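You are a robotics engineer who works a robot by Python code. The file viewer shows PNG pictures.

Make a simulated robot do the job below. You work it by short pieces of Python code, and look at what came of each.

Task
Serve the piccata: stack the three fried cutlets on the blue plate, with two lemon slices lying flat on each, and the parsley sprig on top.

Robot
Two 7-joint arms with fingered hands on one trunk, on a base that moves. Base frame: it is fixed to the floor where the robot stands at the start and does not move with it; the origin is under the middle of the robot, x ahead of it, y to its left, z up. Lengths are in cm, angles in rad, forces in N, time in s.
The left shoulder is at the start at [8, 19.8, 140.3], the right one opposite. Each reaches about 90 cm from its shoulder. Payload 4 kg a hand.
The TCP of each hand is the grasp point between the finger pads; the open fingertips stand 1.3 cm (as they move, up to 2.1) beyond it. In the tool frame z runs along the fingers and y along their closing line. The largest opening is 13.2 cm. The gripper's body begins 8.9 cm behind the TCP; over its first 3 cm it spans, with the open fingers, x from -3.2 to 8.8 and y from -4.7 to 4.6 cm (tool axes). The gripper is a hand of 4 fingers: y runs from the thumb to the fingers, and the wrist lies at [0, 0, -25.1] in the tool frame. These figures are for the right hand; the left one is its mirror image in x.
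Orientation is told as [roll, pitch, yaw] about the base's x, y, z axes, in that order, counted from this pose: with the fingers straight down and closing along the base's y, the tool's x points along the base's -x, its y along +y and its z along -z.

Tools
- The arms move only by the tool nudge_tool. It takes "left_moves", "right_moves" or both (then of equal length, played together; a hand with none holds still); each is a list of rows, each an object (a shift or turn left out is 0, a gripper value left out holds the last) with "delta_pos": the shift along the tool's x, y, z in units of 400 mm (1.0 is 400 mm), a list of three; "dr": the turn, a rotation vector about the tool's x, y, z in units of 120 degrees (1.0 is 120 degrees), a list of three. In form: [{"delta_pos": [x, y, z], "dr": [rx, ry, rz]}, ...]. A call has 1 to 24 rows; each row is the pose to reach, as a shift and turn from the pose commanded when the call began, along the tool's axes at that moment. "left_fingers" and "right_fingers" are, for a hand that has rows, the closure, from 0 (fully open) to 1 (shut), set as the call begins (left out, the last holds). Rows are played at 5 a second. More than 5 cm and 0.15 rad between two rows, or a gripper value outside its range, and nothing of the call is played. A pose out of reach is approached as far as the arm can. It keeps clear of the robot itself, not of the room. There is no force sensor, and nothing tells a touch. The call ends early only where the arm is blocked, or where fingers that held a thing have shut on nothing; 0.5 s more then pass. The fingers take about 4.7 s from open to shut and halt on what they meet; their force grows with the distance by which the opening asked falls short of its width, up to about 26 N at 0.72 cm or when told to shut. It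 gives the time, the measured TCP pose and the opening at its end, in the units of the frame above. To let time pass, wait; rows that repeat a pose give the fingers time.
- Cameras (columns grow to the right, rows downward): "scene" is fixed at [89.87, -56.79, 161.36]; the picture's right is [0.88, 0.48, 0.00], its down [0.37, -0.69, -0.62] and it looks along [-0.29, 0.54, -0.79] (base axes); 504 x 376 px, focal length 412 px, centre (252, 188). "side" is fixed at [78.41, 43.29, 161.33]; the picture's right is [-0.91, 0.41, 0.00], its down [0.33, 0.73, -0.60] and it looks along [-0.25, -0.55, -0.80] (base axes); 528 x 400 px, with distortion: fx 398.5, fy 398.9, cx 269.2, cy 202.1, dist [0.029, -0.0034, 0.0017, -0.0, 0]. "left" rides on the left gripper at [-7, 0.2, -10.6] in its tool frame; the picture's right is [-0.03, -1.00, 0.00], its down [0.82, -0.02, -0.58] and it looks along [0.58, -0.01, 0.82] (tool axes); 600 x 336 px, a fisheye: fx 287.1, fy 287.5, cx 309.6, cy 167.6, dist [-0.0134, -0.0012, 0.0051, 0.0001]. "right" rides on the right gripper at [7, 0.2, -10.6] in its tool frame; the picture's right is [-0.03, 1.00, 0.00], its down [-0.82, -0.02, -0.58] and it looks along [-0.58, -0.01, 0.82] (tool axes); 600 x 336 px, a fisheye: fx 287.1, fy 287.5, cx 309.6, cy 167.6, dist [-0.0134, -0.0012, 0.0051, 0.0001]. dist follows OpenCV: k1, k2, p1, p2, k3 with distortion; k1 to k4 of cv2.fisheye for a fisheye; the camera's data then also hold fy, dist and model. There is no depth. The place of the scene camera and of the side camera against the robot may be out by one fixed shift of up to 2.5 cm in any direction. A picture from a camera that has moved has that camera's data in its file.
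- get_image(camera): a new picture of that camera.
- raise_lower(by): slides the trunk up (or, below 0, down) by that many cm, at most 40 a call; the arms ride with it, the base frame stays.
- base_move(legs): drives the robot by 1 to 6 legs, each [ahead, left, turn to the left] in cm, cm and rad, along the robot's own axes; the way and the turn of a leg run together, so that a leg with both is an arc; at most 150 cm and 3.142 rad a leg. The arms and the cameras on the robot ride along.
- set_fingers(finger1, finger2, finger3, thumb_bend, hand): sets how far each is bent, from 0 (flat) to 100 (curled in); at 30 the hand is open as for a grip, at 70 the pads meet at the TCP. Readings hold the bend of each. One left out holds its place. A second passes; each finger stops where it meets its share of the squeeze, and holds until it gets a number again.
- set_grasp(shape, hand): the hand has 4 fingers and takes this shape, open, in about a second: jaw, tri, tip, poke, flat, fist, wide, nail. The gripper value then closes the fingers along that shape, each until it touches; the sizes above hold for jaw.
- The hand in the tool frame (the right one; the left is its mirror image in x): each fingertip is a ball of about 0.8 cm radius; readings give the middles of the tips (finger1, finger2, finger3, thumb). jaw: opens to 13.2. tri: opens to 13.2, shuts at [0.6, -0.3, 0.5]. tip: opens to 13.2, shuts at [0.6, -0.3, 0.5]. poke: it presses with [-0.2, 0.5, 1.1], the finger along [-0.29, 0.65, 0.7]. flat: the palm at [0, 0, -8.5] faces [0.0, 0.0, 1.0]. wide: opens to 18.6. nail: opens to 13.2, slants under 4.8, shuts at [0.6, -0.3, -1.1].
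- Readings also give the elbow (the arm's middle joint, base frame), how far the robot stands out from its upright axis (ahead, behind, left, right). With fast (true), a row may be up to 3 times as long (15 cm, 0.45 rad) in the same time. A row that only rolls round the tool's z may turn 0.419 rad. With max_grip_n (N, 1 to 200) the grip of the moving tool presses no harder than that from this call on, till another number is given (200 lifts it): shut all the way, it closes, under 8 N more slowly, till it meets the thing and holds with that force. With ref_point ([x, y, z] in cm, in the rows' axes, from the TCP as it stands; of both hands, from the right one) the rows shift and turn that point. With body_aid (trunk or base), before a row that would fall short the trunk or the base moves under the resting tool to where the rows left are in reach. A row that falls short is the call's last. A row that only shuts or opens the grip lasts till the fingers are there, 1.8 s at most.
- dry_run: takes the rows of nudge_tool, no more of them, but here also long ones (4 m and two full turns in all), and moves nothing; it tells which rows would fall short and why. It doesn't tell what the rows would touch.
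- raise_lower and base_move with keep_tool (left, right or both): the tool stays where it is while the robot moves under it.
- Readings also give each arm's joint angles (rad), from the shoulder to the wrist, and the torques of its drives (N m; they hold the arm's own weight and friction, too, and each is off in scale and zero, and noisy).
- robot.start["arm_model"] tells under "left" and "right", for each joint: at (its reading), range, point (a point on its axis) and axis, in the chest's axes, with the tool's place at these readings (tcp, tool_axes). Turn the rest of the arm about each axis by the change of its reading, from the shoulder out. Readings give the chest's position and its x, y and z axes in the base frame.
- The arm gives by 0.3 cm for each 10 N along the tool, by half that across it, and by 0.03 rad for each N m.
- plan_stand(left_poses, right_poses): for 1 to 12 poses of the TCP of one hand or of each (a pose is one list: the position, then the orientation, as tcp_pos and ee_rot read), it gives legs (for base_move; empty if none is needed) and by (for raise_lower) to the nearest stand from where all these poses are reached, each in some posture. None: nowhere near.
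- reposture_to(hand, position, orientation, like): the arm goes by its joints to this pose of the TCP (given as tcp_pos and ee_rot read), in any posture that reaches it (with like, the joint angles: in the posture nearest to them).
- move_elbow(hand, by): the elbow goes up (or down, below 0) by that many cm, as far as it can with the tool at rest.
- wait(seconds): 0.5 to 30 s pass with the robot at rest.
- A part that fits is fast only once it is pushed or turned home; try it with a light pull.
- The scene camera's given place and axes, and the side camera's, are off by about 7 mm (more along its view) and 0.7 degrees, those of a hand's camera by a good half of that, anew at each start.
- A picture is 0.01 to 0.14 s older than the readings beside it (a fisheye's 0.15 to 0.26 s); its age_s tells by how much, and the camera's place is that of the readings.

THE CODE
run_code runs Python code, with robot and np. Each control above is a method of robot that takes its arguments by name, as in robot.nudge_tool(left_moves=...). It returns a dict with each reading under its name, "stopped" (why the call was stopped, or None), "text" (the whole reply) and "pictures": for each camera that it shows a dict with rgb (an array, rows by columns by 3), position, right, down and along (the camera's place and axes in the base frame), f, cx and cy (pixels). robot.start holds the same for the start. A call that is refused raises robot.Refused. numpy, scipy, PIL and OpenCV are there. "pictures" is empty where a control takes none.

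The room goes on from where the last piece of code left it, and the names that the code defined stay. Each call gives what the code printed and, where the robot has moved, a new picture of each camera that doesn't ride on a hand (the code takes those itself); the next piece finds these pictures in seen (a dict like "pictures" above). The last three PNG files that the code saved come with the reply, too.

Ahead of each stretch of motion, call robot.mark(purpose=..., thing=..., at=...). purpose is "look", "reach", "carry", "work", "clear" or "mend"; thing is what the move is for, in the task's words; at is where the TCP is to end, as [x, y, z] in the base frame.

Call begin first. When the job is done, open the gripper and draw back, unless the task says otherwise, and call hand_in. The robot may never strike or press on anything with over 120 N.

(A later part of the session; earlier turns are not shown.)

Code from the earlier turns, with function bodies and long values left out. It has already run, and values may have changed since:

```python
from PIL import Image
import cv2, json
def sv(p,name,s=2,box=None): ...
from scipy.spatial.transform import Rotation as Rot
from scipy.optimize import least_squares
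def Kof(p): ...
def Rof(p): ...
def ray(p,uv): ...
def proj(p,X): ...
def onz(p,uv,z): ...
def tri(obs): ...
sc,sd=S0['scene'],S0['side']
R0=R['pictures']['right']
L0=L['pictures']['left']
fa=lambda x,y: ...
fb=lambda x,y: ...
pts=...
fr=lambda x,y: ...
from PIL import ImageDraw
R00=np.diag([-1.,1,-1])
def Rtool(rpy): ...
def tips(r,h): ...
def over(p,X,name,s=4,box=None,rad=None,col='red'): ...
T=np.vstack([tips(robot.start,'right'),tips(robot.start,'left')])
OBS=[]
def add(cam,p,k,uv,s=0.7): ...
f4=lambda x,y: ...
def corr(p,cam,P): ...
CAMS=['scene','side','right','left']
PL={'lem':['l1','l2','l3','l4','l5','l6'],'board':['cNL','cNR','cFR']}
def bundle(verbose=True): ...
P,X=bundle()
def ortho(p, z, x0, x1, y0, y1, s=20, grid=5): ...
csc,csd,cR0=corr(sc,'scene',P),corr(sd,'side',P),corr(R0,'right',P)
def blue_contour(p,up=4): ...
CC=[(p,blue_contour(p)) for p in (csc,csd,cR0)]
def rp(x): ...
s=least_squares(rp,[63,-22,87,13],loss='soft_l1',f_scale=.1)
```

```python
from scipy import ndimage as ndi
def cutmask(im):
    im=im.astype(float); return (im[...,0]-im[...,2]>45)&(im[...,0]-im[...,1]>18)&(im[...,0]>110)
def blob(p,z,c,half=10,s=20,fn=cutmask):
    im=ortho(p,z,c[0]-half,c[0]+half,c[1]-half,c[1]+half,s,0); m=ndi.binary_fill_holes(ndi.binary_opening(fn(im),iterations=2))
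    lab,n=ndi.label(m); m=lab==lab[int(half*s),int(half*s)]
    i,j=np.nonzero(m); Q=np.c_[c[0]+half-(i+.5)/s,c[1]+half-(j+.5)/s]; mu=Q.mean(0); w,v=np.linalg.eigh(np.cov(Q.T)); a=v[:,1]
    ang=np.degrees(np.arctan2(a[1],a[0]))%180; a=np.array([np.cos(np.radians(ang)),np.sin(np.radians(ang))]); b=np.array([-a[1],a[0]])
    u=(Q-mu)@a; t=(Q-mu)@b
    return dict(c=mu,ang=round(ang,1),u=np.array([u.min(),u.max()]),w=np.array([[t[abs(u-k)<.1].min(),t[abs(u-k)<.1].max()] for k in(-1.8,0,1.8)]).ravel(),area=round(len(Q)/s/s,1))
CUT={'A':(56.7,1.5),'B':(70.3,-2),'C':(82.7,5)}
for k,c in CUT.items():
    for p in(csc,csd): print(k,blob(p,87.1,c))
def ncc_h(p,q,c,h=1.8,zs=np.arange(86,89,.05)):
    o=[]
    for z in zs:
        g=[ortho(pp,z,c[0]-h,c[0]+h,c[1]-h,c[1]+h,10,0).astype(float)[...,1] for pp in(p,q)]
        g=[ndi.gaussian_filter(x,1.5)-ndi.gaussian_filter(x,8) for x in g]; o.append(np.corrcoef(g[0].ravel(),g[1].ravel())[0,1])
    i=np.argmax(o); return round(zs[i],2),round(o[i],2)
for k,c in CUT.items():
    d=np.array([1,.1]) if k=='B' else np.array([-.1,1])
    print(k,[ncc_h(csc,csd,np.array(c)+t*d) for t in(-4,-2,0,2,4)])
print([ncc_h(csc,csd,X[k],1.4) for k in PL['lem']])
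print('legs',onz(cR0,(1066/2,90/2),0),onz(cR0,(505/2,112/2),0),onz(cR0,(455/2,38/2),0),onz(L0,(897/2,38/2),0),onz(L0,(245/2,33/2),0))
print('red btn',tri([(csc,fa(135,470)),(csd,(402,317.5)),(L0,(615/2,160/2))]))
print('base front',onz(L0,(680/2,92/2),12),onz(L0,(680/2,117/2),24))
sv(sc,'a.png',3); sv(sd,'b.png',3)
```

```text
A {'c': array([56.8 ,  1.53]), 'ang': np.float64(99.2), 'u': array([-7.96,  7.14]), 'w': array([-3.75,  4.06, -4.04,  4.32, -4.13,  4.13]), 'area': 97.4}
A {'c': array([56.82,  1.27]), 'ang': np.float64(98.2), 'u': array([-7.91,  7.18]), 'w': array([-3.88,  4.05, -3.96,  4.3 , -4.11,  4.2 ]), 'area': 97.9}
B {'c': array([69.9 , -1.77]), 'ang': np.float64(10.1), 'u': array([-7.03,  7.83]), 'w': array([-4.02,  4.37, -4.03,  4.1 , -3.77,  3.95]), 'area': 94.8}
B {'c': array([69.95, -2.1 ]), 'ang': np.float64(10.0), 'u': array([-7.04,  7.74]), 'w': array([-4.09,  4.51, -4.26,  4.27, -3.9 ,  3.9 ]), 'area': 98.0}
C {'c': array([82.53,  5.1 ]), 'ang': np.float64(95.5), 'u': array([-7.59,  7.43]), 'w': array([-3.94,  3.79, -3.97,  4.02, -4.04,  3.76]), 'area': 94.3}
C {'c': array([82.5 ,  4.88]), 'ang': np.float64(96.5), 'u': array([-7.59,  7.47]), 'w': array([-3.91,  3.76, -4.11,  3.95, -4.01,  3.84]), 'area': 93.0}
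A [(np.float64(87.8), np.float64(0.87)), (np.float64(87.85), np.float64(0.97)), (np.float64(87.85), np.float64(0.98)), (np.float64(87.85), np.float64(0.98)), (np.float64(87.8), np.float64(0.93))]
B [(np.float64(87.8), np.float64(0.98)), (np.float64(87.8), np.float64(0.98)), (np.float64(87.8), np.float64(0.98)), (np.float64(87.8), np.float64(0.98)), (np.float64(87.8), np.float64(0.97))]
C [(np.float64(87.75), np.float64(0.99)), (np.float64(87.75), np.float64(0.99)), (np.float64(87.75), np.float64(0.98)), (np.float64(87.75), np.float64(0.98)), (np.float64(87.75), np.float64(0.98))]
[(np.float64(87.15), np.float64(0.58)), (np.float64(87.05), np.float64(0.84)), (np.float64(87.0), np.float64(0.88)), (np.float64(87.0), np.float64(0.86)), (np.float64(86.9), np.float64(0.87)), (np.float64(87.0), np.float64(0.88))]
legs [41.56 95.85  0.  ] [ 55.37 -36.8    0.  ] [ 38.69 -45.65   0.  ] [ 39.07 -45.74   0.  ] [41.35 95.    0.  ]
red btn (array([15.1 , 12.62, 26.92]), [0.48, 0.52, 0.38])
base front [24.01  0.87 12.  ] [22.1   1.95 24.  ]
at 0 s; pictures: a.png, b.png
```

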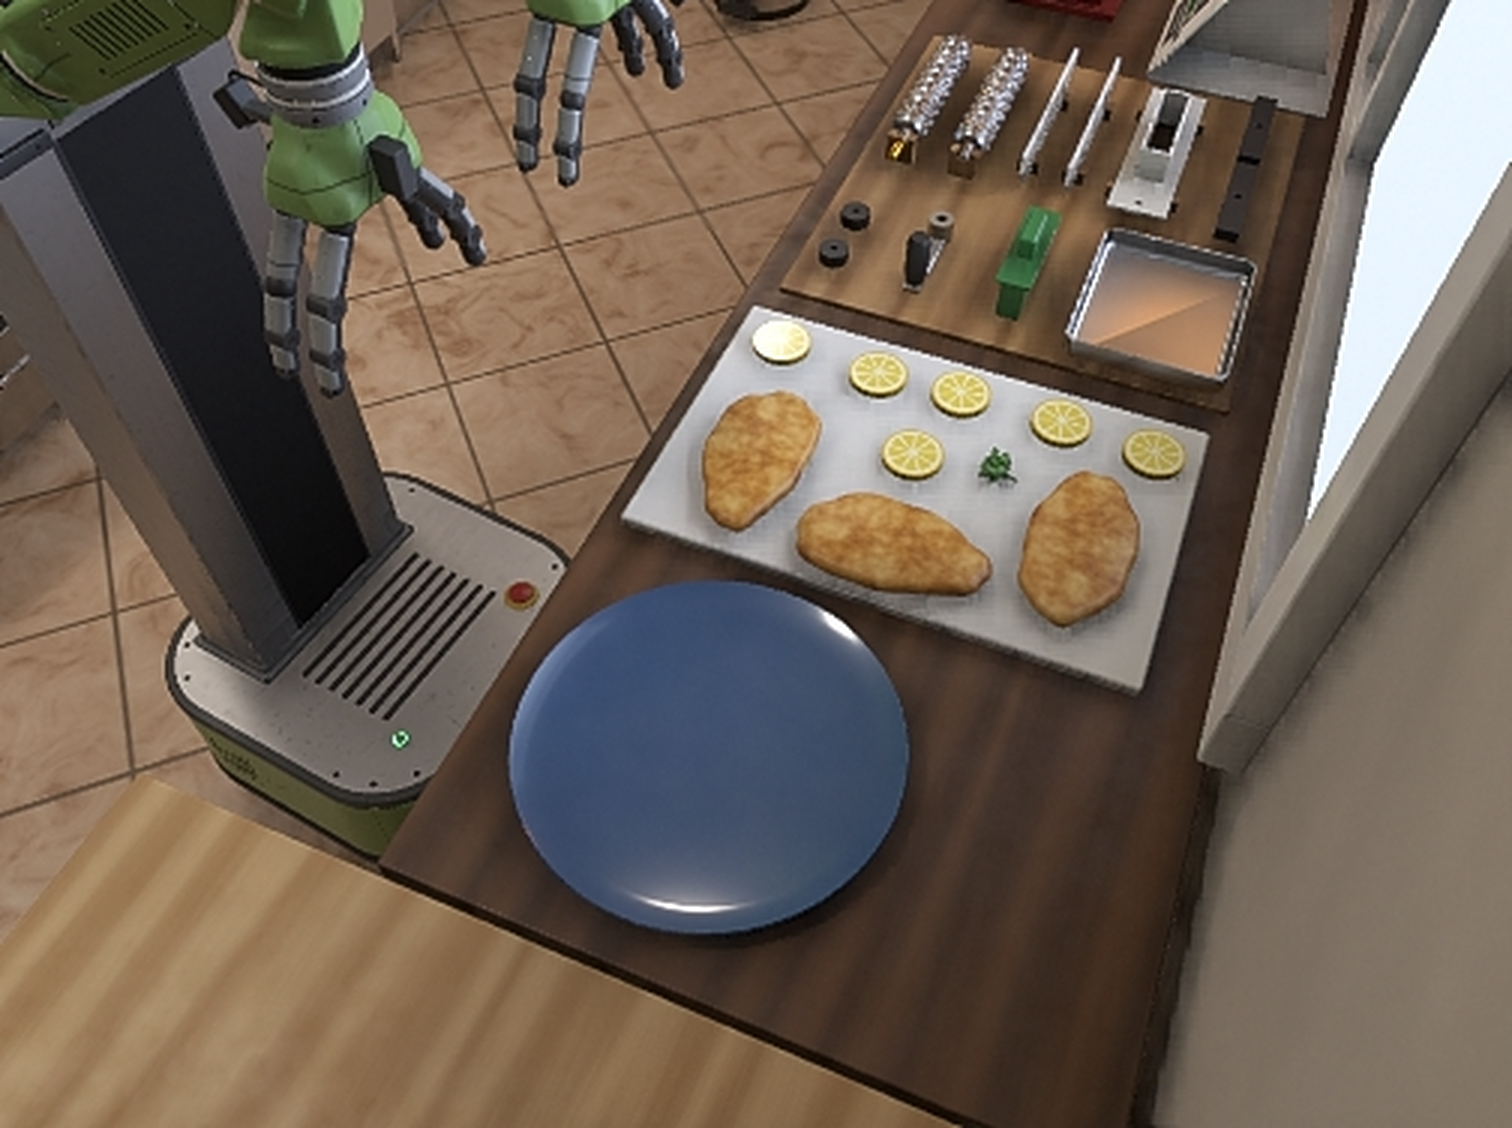

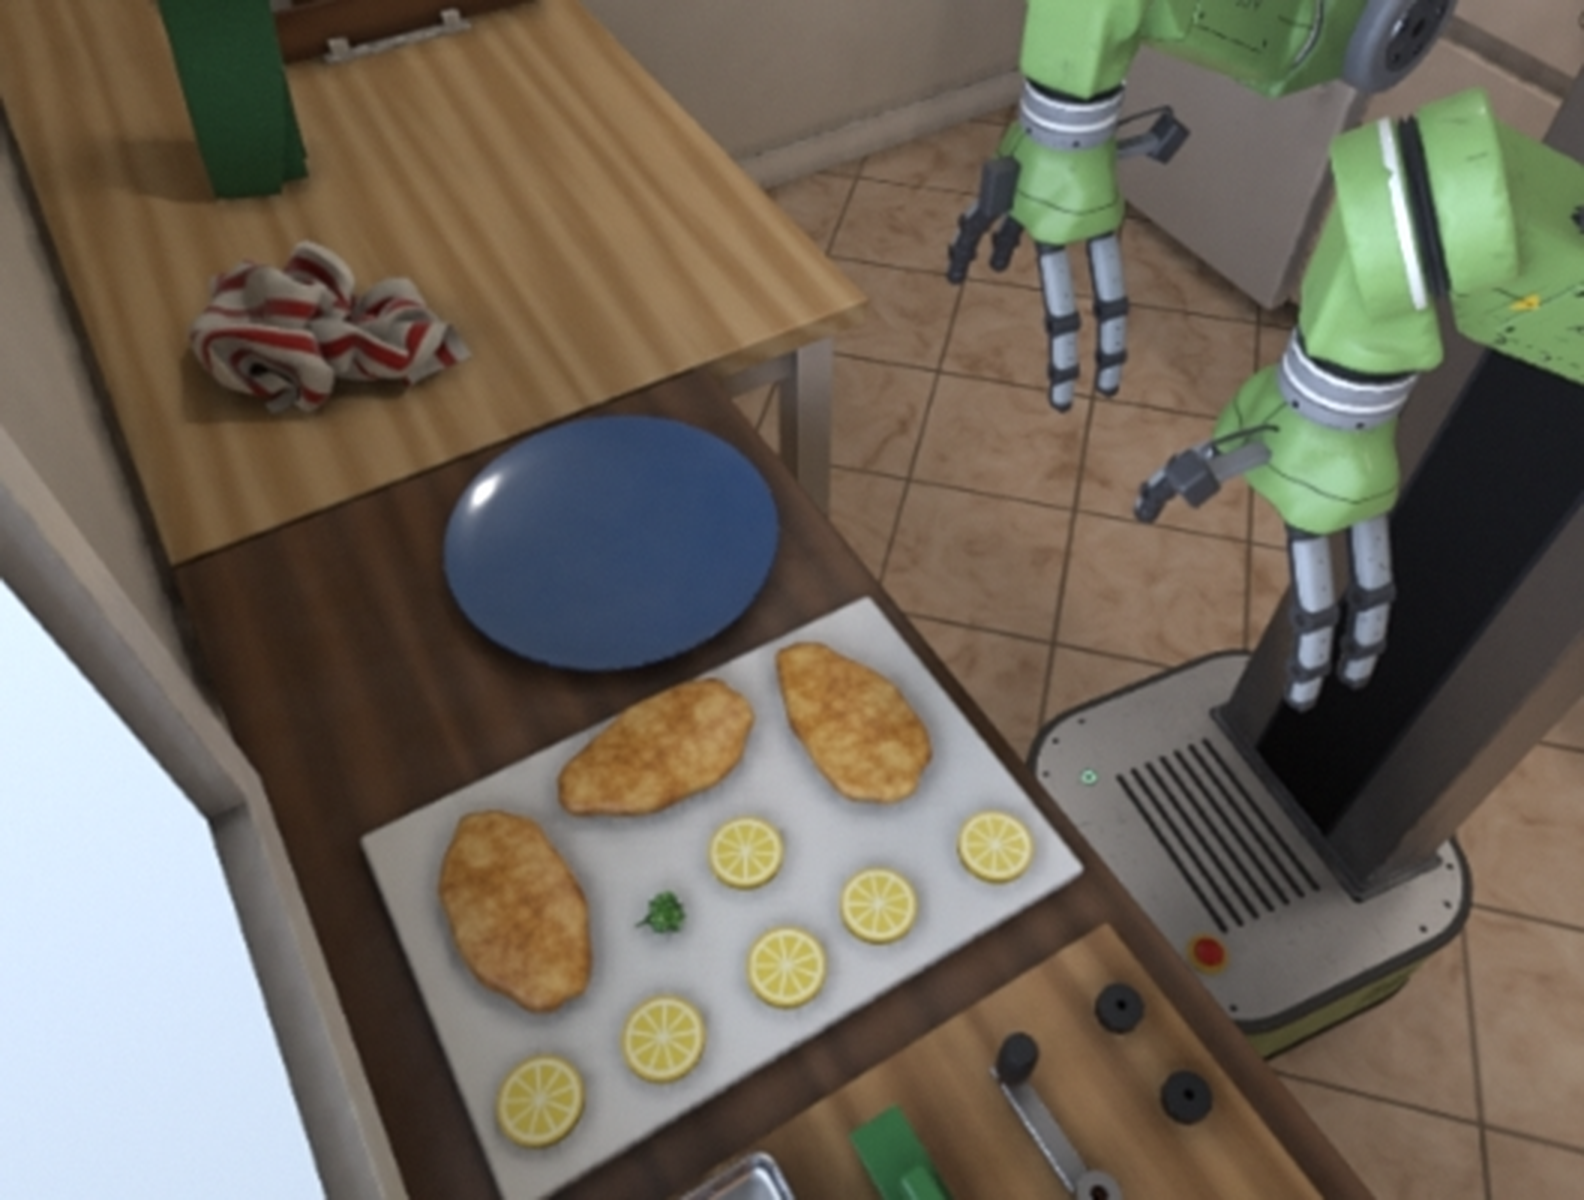

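```python
AM=robot.start['arm_model']['right']
def fk(q):
    Rm=np.eye(3);t=np.zeros(3);pts_=[]
    for i in range(7):
        p=np.array(AM['point'][i]);pts_.append(Rm@p+t);Ri=Rot.from_rotvec(np.array(AM['axis'][i])*(q[i]-AM['at'][i])).as_matrix()
        t=t+Rm@(p-Ri@p);Rm=Rm@Ri
    return Rm@np.array(AM['tcp'])+t,Rm@np.array(AM['tool_axes']).T,pts_
lo,hi=np.array(AM['range']).T
def ik(pos,yaw,stand,q0=None):
    Rb=Rot.from_euler('z',stand[2]).as_matrix();p=Rb.T@(np.array(pos)-[stand[0],stand[1],140.3+stand[3]]);Rt=Rb.T@Rtool([0,0,np.radians(yaw)])
    def r(q):
        a,b,_=fk(q);return np.r_[a-p,30*Rot.from_matrix(b@Rt.T).as_rotvec(),.05*((q-(lo+hi)/2)/(hi-lo)*2)**3]
    s=least_squares(r,np.clip(AM['at'] if q0 is None else q0,lo+.01,hi-.01),bounds=(lo,hi),max_nfev=60)
    pp=fk(s.x)[2]
    return s.x,np.linalg.norm(s.fun[:6]),np.linalg.norm(pp[5]-pp[1])
tg={'A':([56.8,1.4,87.6],98),'B':([70,-2,87.6],10),'C':([82.5,5,87.6],96),'l1':([52.2,14,87.6],50),'l1h':([52.2,14,97],50),'Ah':([56.8,1.4,98],98),'l5':([84.5,17.1,87.6],50),'pl':([66.6,-23,87],50),'plh':([66.6,-23,102],50)}
for st in [(18,14,.3,-5),(20,20,.1,-6)]:
    print(st)
    for k,(p,y) in tg.items():
        q,e,d=ik(p,y,st);print(' ',k,q,round(e,2),round(d,1),'margin',round(min((q-lo).min(),(hi-q).min()),2))
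r=robot.plan_stand(right_poses=[p+[0,0,float(np.radians(y))] for p,y in tg.values()]);print(r['text'])
f3=lambda x,y:(x/3-.5,y/3-.5)
print('sill',tri([(csc,f3(1200,757)),(csd,f3(258,778))]))
print('table2 corner',tri([(csc,f3(137,771)),(csd,f3(868,297))]))
print('crank',tri([(csc,f3(919,240)),(csd,f3(1018,1048))]))
for c in [(88,-15),(88,-25),(84,-11),(53.5,-12.5),(84,-31)]: print(c,ncc_h(csc,csd,c,2.5,np.arange(83,87,.1)))
sv(sc,'a.png',10,(320,190,410,250)); sv(sc,'b.png',20,(315,140,350,170)); sv(sd,'c.png',20,(204,290,239,320))
```

```text
(18, 14, 0.3, -5)
  A [ 0.15 -0.65  0.8   1.77  2.18  2.47 -0.95] 0.0 34.2 margin 0.39
  B [ 0.29 -0.33  1.03  1.11  2.31  2.28  0.58] 0.0 44.8 margin 0.55
  C [ 0.15  0.38  0.44  0.92  2.38  2.17 -0.72] 0.0 56.4 margin 0.48
  l1 [-0.37 -0.64  0.82  1.72  2.19  2.46  0.41] 0.0 34.9 margin 0.4
  l1h [-0.37 -0.9   1.37  1.57  1.92  2.79  0.14] 0.0 29.7 margin 0.08
  Ah [ 0.15 -0.96  1.42  1.59  1.88  2.83 -1.25] 0.0 28.5 margin 0.03
  l5 [-0.05  0.71  0.14  0.78  2.48  2.01  0.39] 0.0 61.0 margin 0.39
  pl [ 0.83 -0.24  0.99  1.03  2.34  2.24 -0.63] 0.0 46.9 margin 0.52
  plh [ 0.83 -0.3   1.49  0.85  1.9   2.8  -1.07] 0.0 41.6 margin 0.06
(20, 20, 0.1, -6)
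  A [ 0.09 -0.67  0.91  1.68  2.17  2.48 -1.1 ] 0.0 34.6 margin 0.38
  B [ 0.18 -0.28  1.06  1.03  2.31  2.29  0.48] 0.0 45.7 margin 0.55
  C [ 0.03  0.42  0.47  0.85  2.39  2.16 -0.79] 0.0 57.1 margin 0.47
  l1 [-0.42 -0.69  0.87  1.74  2.16  2.5   0.24] 0.0 33.7 margin 0.36
  l1h [-0.42 -0.95  1.42  1.59  1.88  2.83 -0.05] 0.0 28.6 margin 0.03
  Ah [ 0.09 -0.94  1.49  1.51  1.84  2.86 -1.43] 0.0 29.2 margin 0.0
  l5 [-0.18  0.72  0.15  0.79  2.46  2.04  0.3 ] 0.0 60.9 margin 0.4
  pl [ 0.68 -0.1   0.97  0.91  2.35  2.22 -0.67] 0.0 49.3 margin 0.51
  plh [ 0.68 -0.13  1.44  0.71  1.95  2.74 -1.07] 0.0 44.6 margin 0.12
legs: [[30.0, 15.0, 0.0], [0.0, 0.0, 0.262]]
by: 0.0
sill (array([95.62, -9.88, 89.29]), [0.0, 0.0])
table2 corner (array([ 33.72, -43.01,  85.39]), [0.12, 0.12])
crank (array([58.84, 27.  , 91.37]), [0.01, 0.01])
(88, -15) (np.float64(85.2), np.float64(0.81))
(88, -25) (np.float64(85.1), np.float64(0.86))
(84, -11) (np.float64(84.9), np.float64(0.87))
(53.5, -12.5) (np.float64(86.8), np.float64(0.63))
(84, -31) (np.float64(86.4), np.float64(0.91))
at 0 s; pictures: scene, side, a.png, b.png, c.png
```

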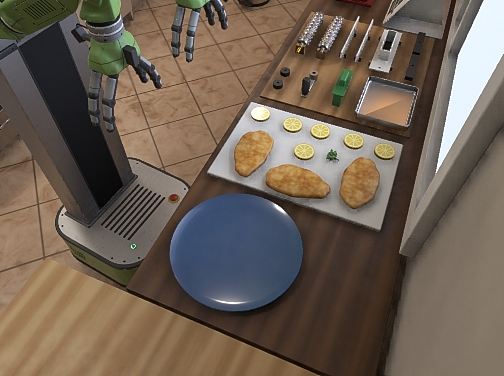

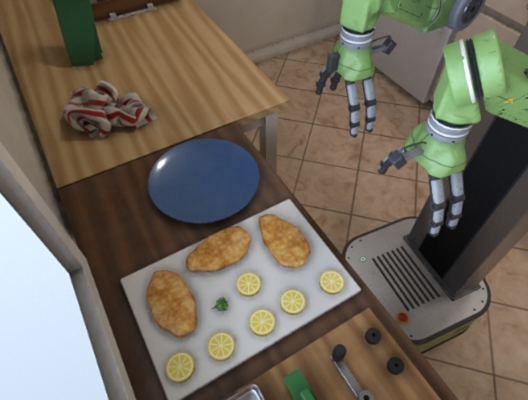

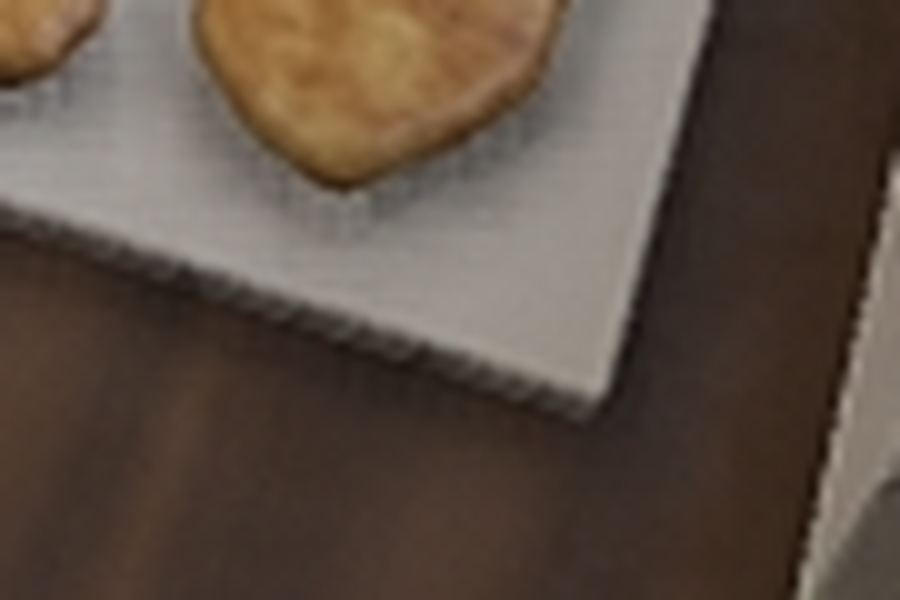

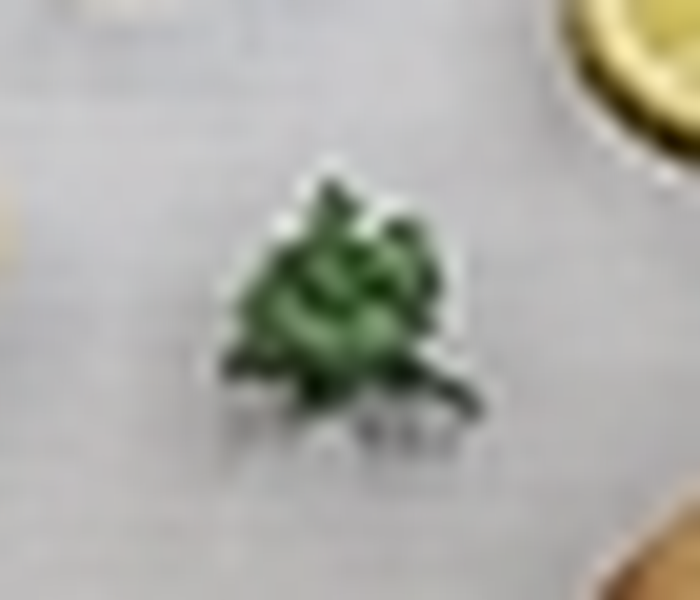

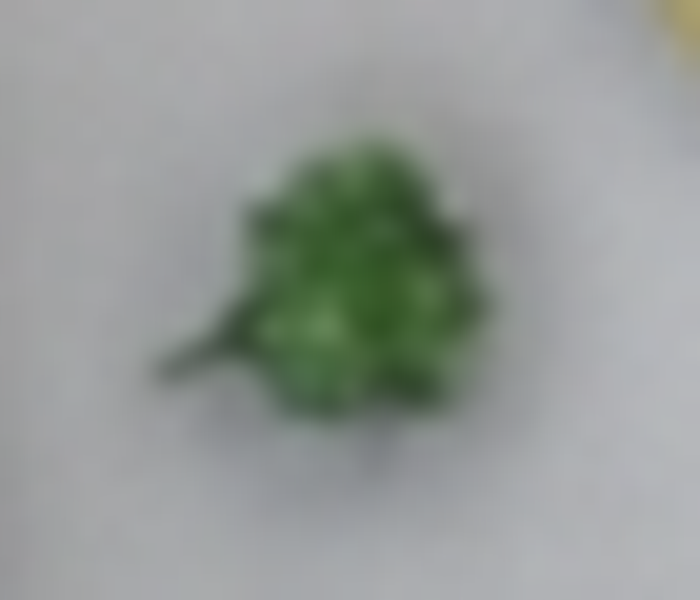

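```python
st=(21,14,.3,0);ok=True
for k,(p,y) in tg.items():
    q,e,d=ik(p,y,st);print(' ',k,q,round(e,2),round(d,1),'margin',round(min((q-lo).min(),(hi-q).min()),2)); ok&=e<.1
if ok:
    robot.mark(purpose='reach',thing='first fried cutlet',at=[59.7,11.9,105.2])
    r=robot.base_move(legs=[[22.9,10.7,.3]]);print(r['text'])
    R1=robot.get_image(camera='right')['pictures']['right']; L1=robot.get_image(camera='left')['pictures']['left']
    sc1=robot.get_image(camera='scene')['pictures']['scene']; sd1=robot.get_image(camera='side')['pictures']['side']
    r1=r;T1=np.vstack([tips(r,'right'),tips(r,'left')])
    over(corr(R1,'right',P),np.array(list(X.values())),'c.png',2.5)
    over(corr(sc1,'scene',P),T1,'a.png',5,(200,0,420,160),.8); over(corr(sd1,'side',P),T1,'b.png',4,(200,180,528,400),.8)
```

```text
A [ 0.13 -0.58  0.45  1.93  2.32  2.27 -0.79] 0.0 35.8 margin 0.54
  B [ 0.28 -0.33  0.77  1.31  2.38  2.18  0.65] 0.0 45.1 margin 0.49
  C [ 0.14  0.33  0.29  1.08  2.43  2.08 -0.66] 0.0 56.0 margin 0.43
  l1 [-0.45 -0.5   0.4   1.93  2.3   2.31  0.6 ] 0.0 36.8 margin 0.55
  l1h [-0.45 -0.82  1.04  1.76  2.07  2.62  0.37] 0.0 30.4 margin 0.25
  Ah [ 0.13 -0.88  1.06  1.82  2.03  2.66 -1.08] 0.0 28.5 margin 0.2
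  l5 [-0.07  0.59  0.14  0.83  2.53  1.91  0.46] 0.0 60.5 margin 0.34
  pl [ 0.87 -0.21  0.69  1.26  2.39  2.16 -0.62] 0.0 47.5 margin 0.47
  plh [ 0.87 -0.42  1.35  1.06  2.04  2.65 -0.97] 0.0 40.4 margin 0.21
time: 2.5
left_tcp_pos: [52.92, 36.48, 105.09]
left_ee_rot: [0.0, 0.004, 0.295]
left_width: 13.19
left_shape: jaw
left_bend: [30.0, 30.0, 30.0, 30.0]
left_fingertips: [[-1.78, 7.42, 0.45], [1.79, 7.44, 0.56], [1.78, -7.43, 0.48], [-1.78, -7.45, 0.43]]
left_joint angles: [-0.253, -0.897, 1.635, 1.299, 1.927, 2.775, -2.532]
left_joint torques: [-0.63, 4.58, 13.27, 6.05, -0.06, 0.1, 0.18]
left_elbow: [23.84, 35.19, 119.75]
right_tcp_pos: [59.95, 11.59, 105.15]
right_ee_rot: [-0.001, 0.002, 0.294]
right_width: 13.19
right_shape: jaw
right_bend: [30.0, 30.0, 30.0, 30.0]
right_fingertips: [[1.79, 7.45, 0.44], [-1.75, 7.47, 0.49], [-1.77, -7.44, 0.52], [1.76, -7.37, 0.5]]
right_joint angles: [-0.218, -0.897, 1.59, 1.367, 1.847, 2.861, 0.492]
right_joint torques: [-1.23, 3.48, 11.53, 6.21, -0.16, 0.01, -0.03]
right_elbow: [34.6, -2.46, 119.09]
trunk travel left (down, up): [-81.2, 2.8]
robot x, y, heading: [20.91, 13.82, 0.293]
stands out: [46.4, 27.5, 29.7, 28.9]
chest position: [21.34, 13.95, 140.13]
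chest axes: [[0.9569, 0.2904, -0.002], [-0.2904, 0.9569, -0.0005], [0.0017, 0.0011, 1.0]]
at 3 s; pictures: scene, side, c.png, a.png, b.png
```

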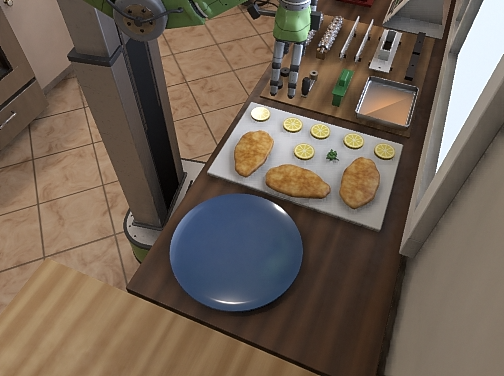

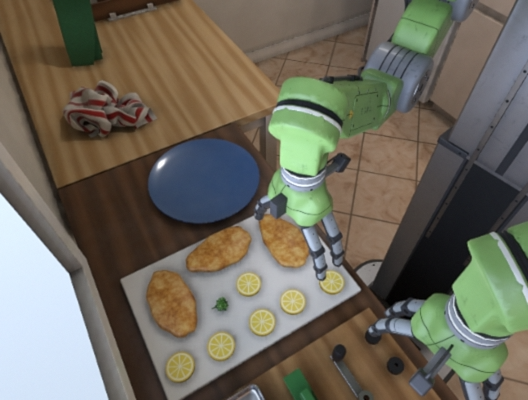

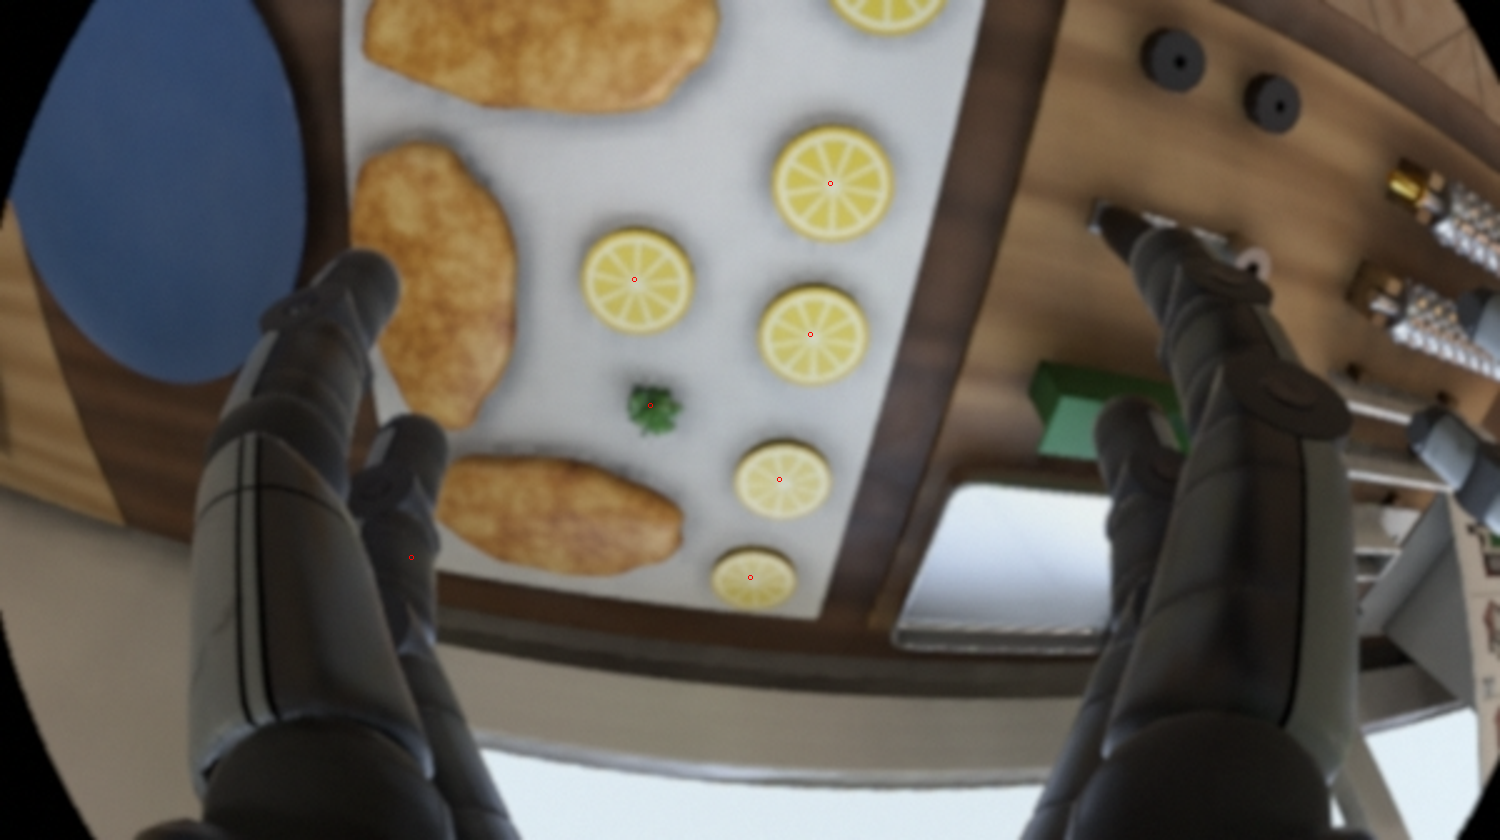

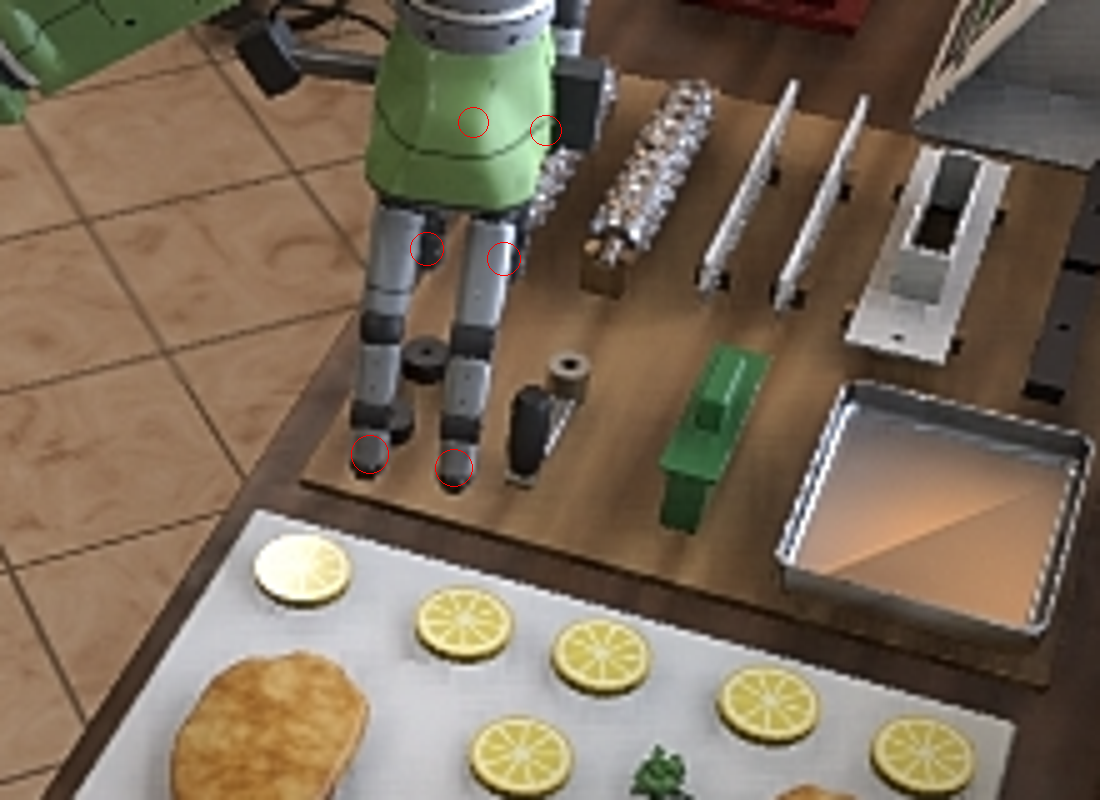

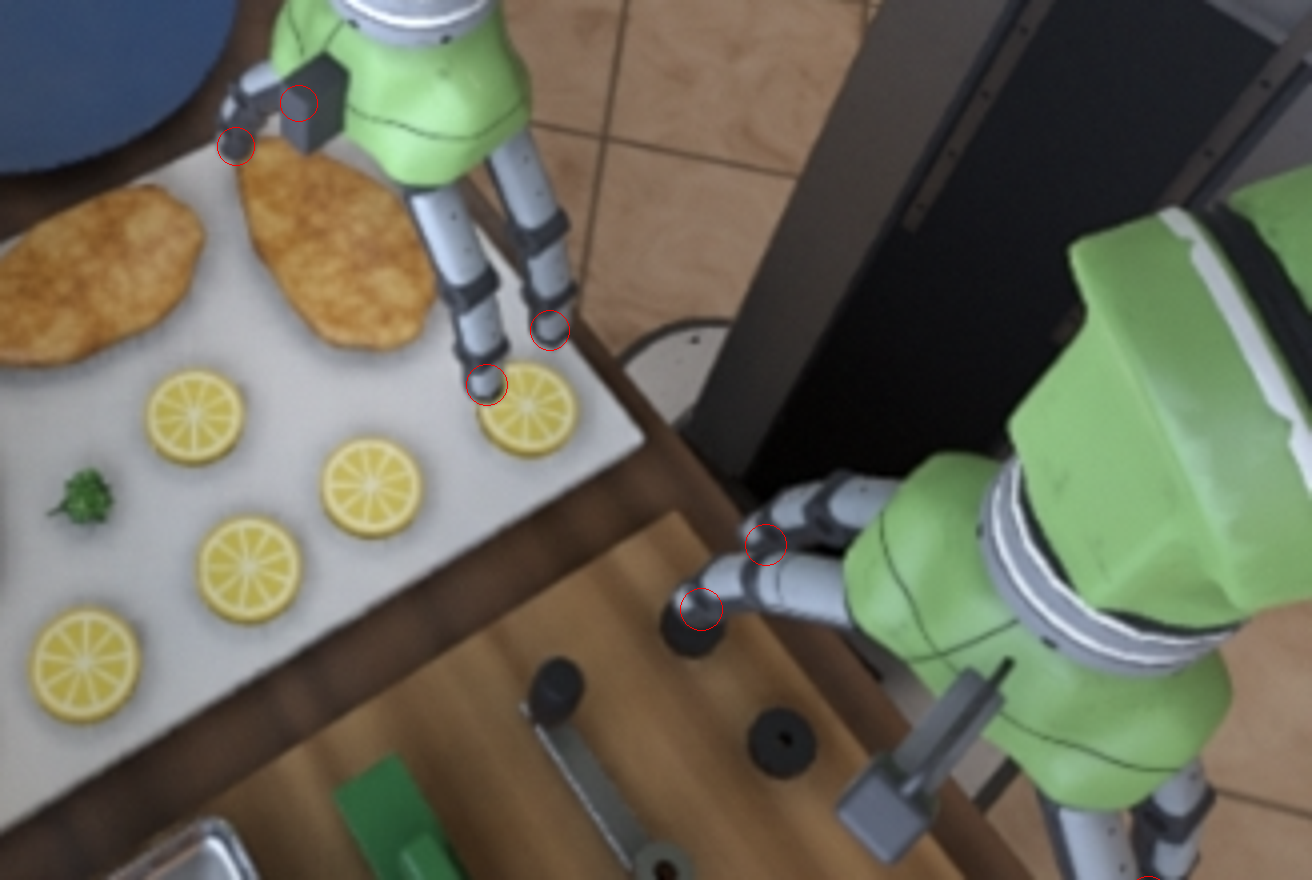

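```python
g=lambda x,y:(x/2.5-.5,y/2.5-.5)
for k,u in {'l2':(833,184),'l3':(813,336),'l4':(783,481),'l5':(753.5,580),'l6':(637.5,282)}.items(): add('right',R1,k,g(*u),.8)
add('right',R1,'pars',g(653,408),2.5)
add('right',R1,'cFL',g(818,618),1); add('scene',sc,'cFL',fa(1052,261),.7); PL['board'].append('cFL')
P,X=bundle()
CMD={'p':np.array(r['right_tcp_pos'],float),'R':Rtool([0,0,r['right_ee_rot'][2]])}
LOG=[]
def cyaw(): return np.degrees(Rot.from_matrix(CMD['R']@R00.T).as_euler('xyz')[2])
def torows(poses):
    rows=[]
    for q in poses:
        Rt=Rtool([0,0,np.radians(q[3])])
        rows.append({'delta_pos':[float(v) for v in CMD['R'].T@(np.array(q[:3])-CMD['p'])/40],'dr':[float(v) for v in Rot.from_matrix(CMD['R'].T@Rt).as_rotvec()/np.radians(120)]})
    return rows
def fkw(r):
    a,b,_=fk(np.array(r['right_joint angles'])); A=np.array(r['chest axes']).T
    return np.array(r['chest position'])+A@a
def show(r):
    print('t',r['time'],'stop',r['stopped'],'cmd',CMD['p'],round(cyaw(),1),'tcp',r['right_tcp_pos'],np.degrees(r['right_ee_rot']),'fk',fkw(r),'w',r['right_width'],'bend',r['right_bend'],'\n   tq',r['right_joint torques'],'trunk',r['trunk travel left (down, up)'],'tips',r['right_fingertips'])
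def play(poses,w=None,grip=None):
    kw={}
    if w is not None: kw['right_fingers']=float(np.clip(1-w/13.2,0,1))
    if grip is not None: kw['max_grip_n']=grip
    r=robot.nudge_tool(right_moves=torows(poses),**kw)
    CMD['p']=np.array(poses[-1][:3],float);CMD['R']=Rtool([0,0,np.radians(poses[-1][3])])
    LOG.append((CMD['p'].copy(),{k:v for k,v in r.items() if k!='pictures'}));show(r)
    if r['stopped']: print(r['text']); raise RuntimeError('stopped')
    return r
def here(): return list(CMD['p'])+[cyaw()]
def path(wps,vmax=4.2,acc=1.3,v0=.9,v1=.7,rnd=4):
    W=np.array([here()]+[list(w) for w in wps],float); sc_=np.array([1,1,1,vmax/8.2]); Q=[W[0]]
    for i in range(1,len(W)-1):
        a,b=W[i-1]-W[i],W[i+1]-W[i]; la,lb=np.linalg.norm(a[:3]),np.linalg.norm(b[:3])
        A=W[i]+a*min(.5,rnd/la);B=W[i]+b*min(.5,2*rnd/lb) if lb>la else W[i]+b*min(.5,rnd/lb)
        if la>lb: A=W[i]+a*min(.5,2*rnd/la)
        for t in np.linspace(0,1,15): Q.append((1-t)**2*A+2*t*(1-t)*W[i]+t*t*B)
    Q=np.array(Q+[W[-1]]);D=np.diff(Q,axis=0)*sc_;s=np.r_[0,np.cumsum(np.maximum(np.linalg.norm(D[:,:3],axis=1),abs(D[:,3]))+1e-9)]
    for n in range(1,60):
        i=np.arange(n);v=np.minimum(vmax,np.minimum(v0+acc*i,v1+acc*(n-1-i)))
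        if v.sum()>=s[-1]:break
    ss=np.cumsum(v)*s[-1]/v.sum()
    return [[float(np.interp(x,s,Q[:,k])) for k in range(4)] for x in ss]
def pic(c): return robot.get_image(camera=c)['pictures'][c]
ps=path([[56.7,1.4,97,98.5],[56.7,1.4,92,98.5]]);print(np.array(ps))
d=robot.dry_run(right_moves=torows(ps));print(d['text'])
```

```text
scene [-0.11 -0.04  0.55] [-0.4  -0.18 -0.62]
side [-0.21 -0.1   0.11] [ 0.2  -0.07 -0.08]
right [0.3  0.36 0.45] [0.02 0.09 0.09]
left [-0.19  0.13  0.83] [-0.   -0.04 -0.06]
[-0.22 -1.29 -0.9 ]
cFL [87.88 22.3  86.16] [0.23 0.2  0.16]
cFR [90.83 -4.28 86.17] [0.2  0.16 0.16]
cNL [47.5  17.72 86.17] [0.12 0.12 0.16]
cNR [50.52 -8.92 86.15] [0.11 0.11 0.16]
l1 [52.21 14.07 87.01] [0.11 0.12 0.17]
l2 [61.2  14.63 87.  ] [0.1  0.1  0.17]
l3 [68.24 15.89 87.01] [0.12 0.1  0.17]
l4 [76.78 16.88 87.  ] [0.15 0.12 0.17]
l5 [84.55 17.29 87.  ] [0.18 0.13 0.17]
l6 [67.63  7.68 87.  ] [0.12 0.1  0.17]
pars [74.03  9.54 86.98] [0.23 0.21 0.33]
big [] rms 0.40319807742487457
[[ 59.88  11.38 104.98  18.54]
 [ 59.72  10.86 104.57  22.69]
 [ 59.45  10.04 103.91  29.3 ]
 [ 59.14   9.05 103.12  37.22]
 [ 58.82   8.06 102.32  45.15]
 [ 58.51   7.07 101.53  53.08]
 [ 58.19   6.08 100.74  61.  ]
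 [ 57.88   5.09  99.9   68.93]
 [ 57.56   4.1   98.97  76.85]
 [ 57.25   3.11  97.93  84.78]
 [ 56.93   2.12  96.6   92.7 ]
 [ 56.7    1.41  94.61  98.44]
 [ 56.7    1.4   92.68  98.5 ]
 [ 56.7    1.4   92.    98.5 ]]
right hand would fall short: row 12 (row 12: the arm would meet the robot's body; short by 0.7 cm and 0.035 rad; another posture of the arm reaches the last pose; with body_aid the robot looks for a place from which the rows are in reach)
right fingertips at the last pose, as now bent (base frame): [[49.5, -1.6, 91.6], [49.0, 2.0, 91.6], [63.6, 4.2, 91.5], [64.1, 0.6, 91.5]]
at 3 s; pictures: scene, side
```

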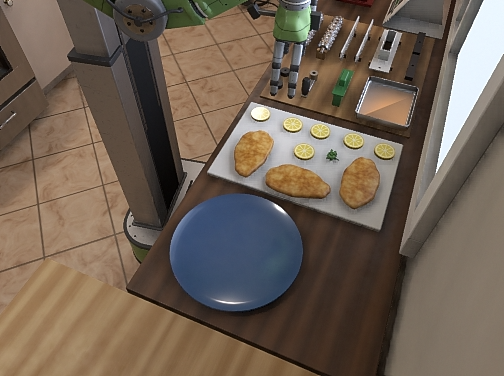

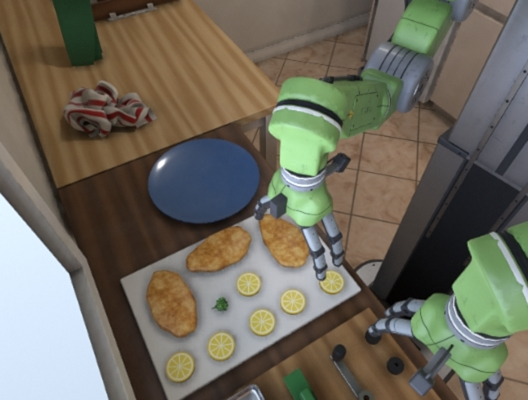

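```python
def dry(ps,l=''):
    d=robot.dry_run(right_moves=torows(ps));print(l,d['text'].split('\n')[0]);return d
A_=[56.8,1.5];PLT=[66.65,-22.85]
dry(path([A_+[92,98.5],A_+[87.6,98.5]]),'A low')
dry(path([A_+[95,-81.5],A_+[87.6,-81.5]]),'A neg')
dry(path([[62,3,94,98.5],A_+[92,98.5],A_+[87.6,98.5]]),'A via far')
def visit(xy,y,z=87.6,h=95): return [list(xy)+[h,y],list(xy)+[z,y],list(xy)+[h,y]]
dry(visit([70,-2],10)+visit(PLT,50,87)+visit(X['l1'][:2],50)+visit(PLT,50,89)+visit(A_,98.5)+visit(PLT,50,89),'B l1 A')
dry(visit([70,-2],10)+visit(PLT,50,87)+visit(X['l5'][:2],50)+visit(PLT,50,89)+visit([82.5,5],96)+visit(PLT,50,94,101)+visit(A_,98.5),'B l5 C A')
print(d.keys())
```

```text
A low every row is in reach
A neg every row is in reach
A via far right hand would fall short: row 13 (row 13: the arm would meet the robot's body; short by 0.6 cm and 0.0 rad; another posture of the arm reaches the last pose; with body_aid the robot looks for a place from which the rows are in reach)
B l1 A right hand would fall short: row 7 (row 7: the arm would meet the robot's body; short by 31.9 cm and 0.0 rad; another posture of the arm reaches the last pose; with body_aid the robot looks for a place from which the rows are in reach)
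B l5 C A right hand would fall short: row 19 (row 19: the arm would meet the robot's body; short by 22.0 cm and 0.681 rad; another posture of the arm reaches the last pose; with body_aid the robot looks for a place from which the rows are in reach)
dict_keys(['stopped', 'text', 'right hand would fall short', 'right fingertips at the last pose, as now bent (base frame)', 'pictures'])
at 3 s; pictures: scene, side
```

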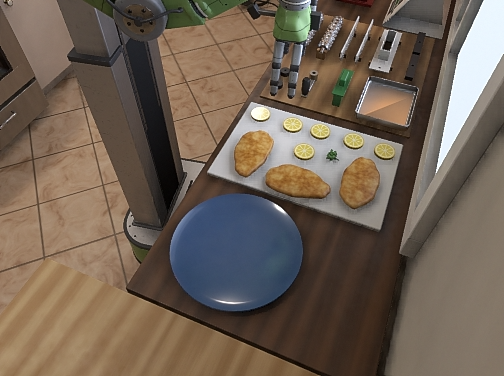

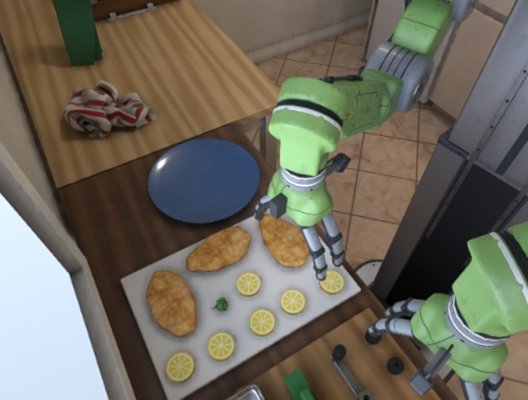

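```python
V=[[69,-6,95,60]]
Pn=[64.8,-25.1]
dry([A_+[92,98.5],A_+[87.6,98.5],A_+[92,98.5]]+V+visit(PLT,50,87,92)+V+visit(X['l1'][:2],50,h=92)+V+visit(Pn,50,89)+V+visit(X['l2'][:2],20,h=92),'A l1 l2')
dry([A_+[92,98.5],A_+[87.6,98.5],A_+[92,98.5]]+visit(PLT,50,87,92),'A straight')
dry([A_+[92,98.5],A_+[87.6,98.5],A_+[92,98.5]]+V+visit(Pn,50,87,101)+visit([70,-2],10)+visit(X['l5'][:2],50)+visit(Pn,50,94,101)+visit([82.5,5],96)+visit(Pn,50,94,101),'rest')
dry(path([A_+[92,98.5]]),'A 92')
dry(path([A_+[93,98.5],A_+[91,98.5]]),'A 91')
dry(path([A_+[92,98.5],A_+[88.5,98.5]]),'A 88.5')
```

```text
A l1 l2 every row is in reach
A straight every row is in reach
rest every row is in reach
A 92 every row is in reach
A 91 every row is in reach
A 88.5 every row is in reach
at 3 s; pictures: scene, side
```

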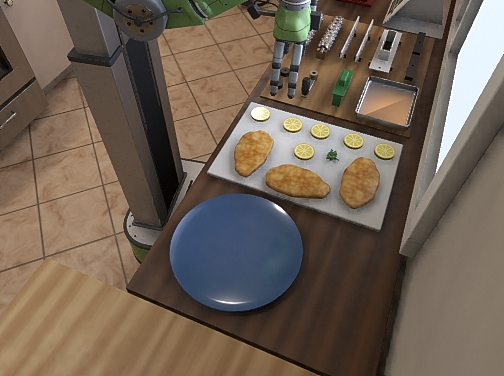

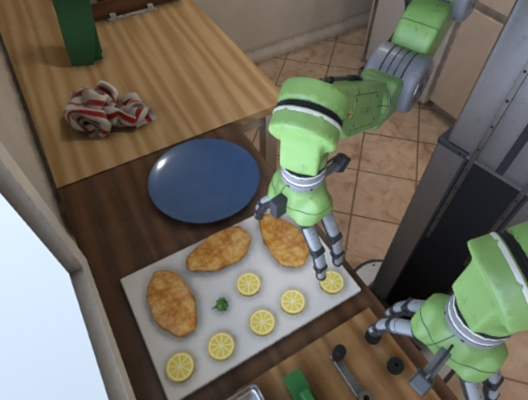

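```python
def go(wps,w=None,grip=None,**k):
    ps=path(wps,**k); d=robot.dry_run(right_moves=torows(ps))
    if 'every row is in reach' not in d['text']: raise RuntimeError(d['text'])
    return play(ps,w,grip)
csc,csd=corr(sc,'scene',P),corr(sd,'side',P)
CB={k:[blob(p,87.2,c) for p in(csc,csd)] for k,c in CUT.items()}
for k in CB: print(k,[(b['c'],b['ang']) for b in CB[k]])
robot.mark(purpose='reach',thing='first fried cutlet',at=[56.75,1.5,87.6])
r=go([[56.75,1.5,93,98.5],[56.75,1.5,91,98.5]],w=10.2)
def look(r,pts_=None,half=45):
    global Rn,scn,sdn
    Rn,scn,sdn=pic('right'),pic('scene'),pic('side'); Tt=tips(r,'right'); ims=[]
    for p,c in((scn,'scene'),(sdn,'side')):
        q=corr(p,c,P);u=np.round(proj(q,Tt.mean(0))).astype(int)
        ims.append(np.array(over(q,Tt,None,630/(2*half),(u[0]-half,u[1]-half,u[0]+half,u[1]+half))))
    Image.fromarray(np.hstack(ims)).save('a.png')
    over(corr(Rn,'right',P),np.vstack([Tt]+([pts_] if pts_ is not None else [])),'c.png',2.5)
look(r,np.array(list(X.values()))); R2=Rn; print(r['right_joint angles'])
```

```text
A [(array([56.87,  1.54]), np.float64(99.3)), (array([56.89,  1.4 ]), np.float64(98.3))]
B [(array([69.96, -1.73]), np.float64(10.3)), (array([70.02, -1.92]), np.float64(10.2))]
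C [(array([82.59,  5.2 ]), np.float64(95.5)), (array([82.55,  5.08]), np.float64(96.6))]
t 5.8 stop None cmd [56.75  1.5  91.  ] 98.5 tcp [56.74, 1.49, 91.0] [ 0.23  0.23 98.49] fk [56.52  1.41 91.07] w 9.91 bend [39.0, 39.0, 39.0, 40.0] 
   tq [-0.28, 0.15, 8.73, 6.82, -0.07, -0.15, -0.01] trunk [-81.2, 2.8] tips [[1.77, 5.95, 0.51], [-1.82, 5.9, 0.57], [-1.78, -5.91, 0.53], [1.76, -6.0, 0.55]]
[0.105, -1.031, 1.19, 1.555, 2.405, 2.128, -0.691]
at 6 s; pictures: scene, side, a.png, c.png
```

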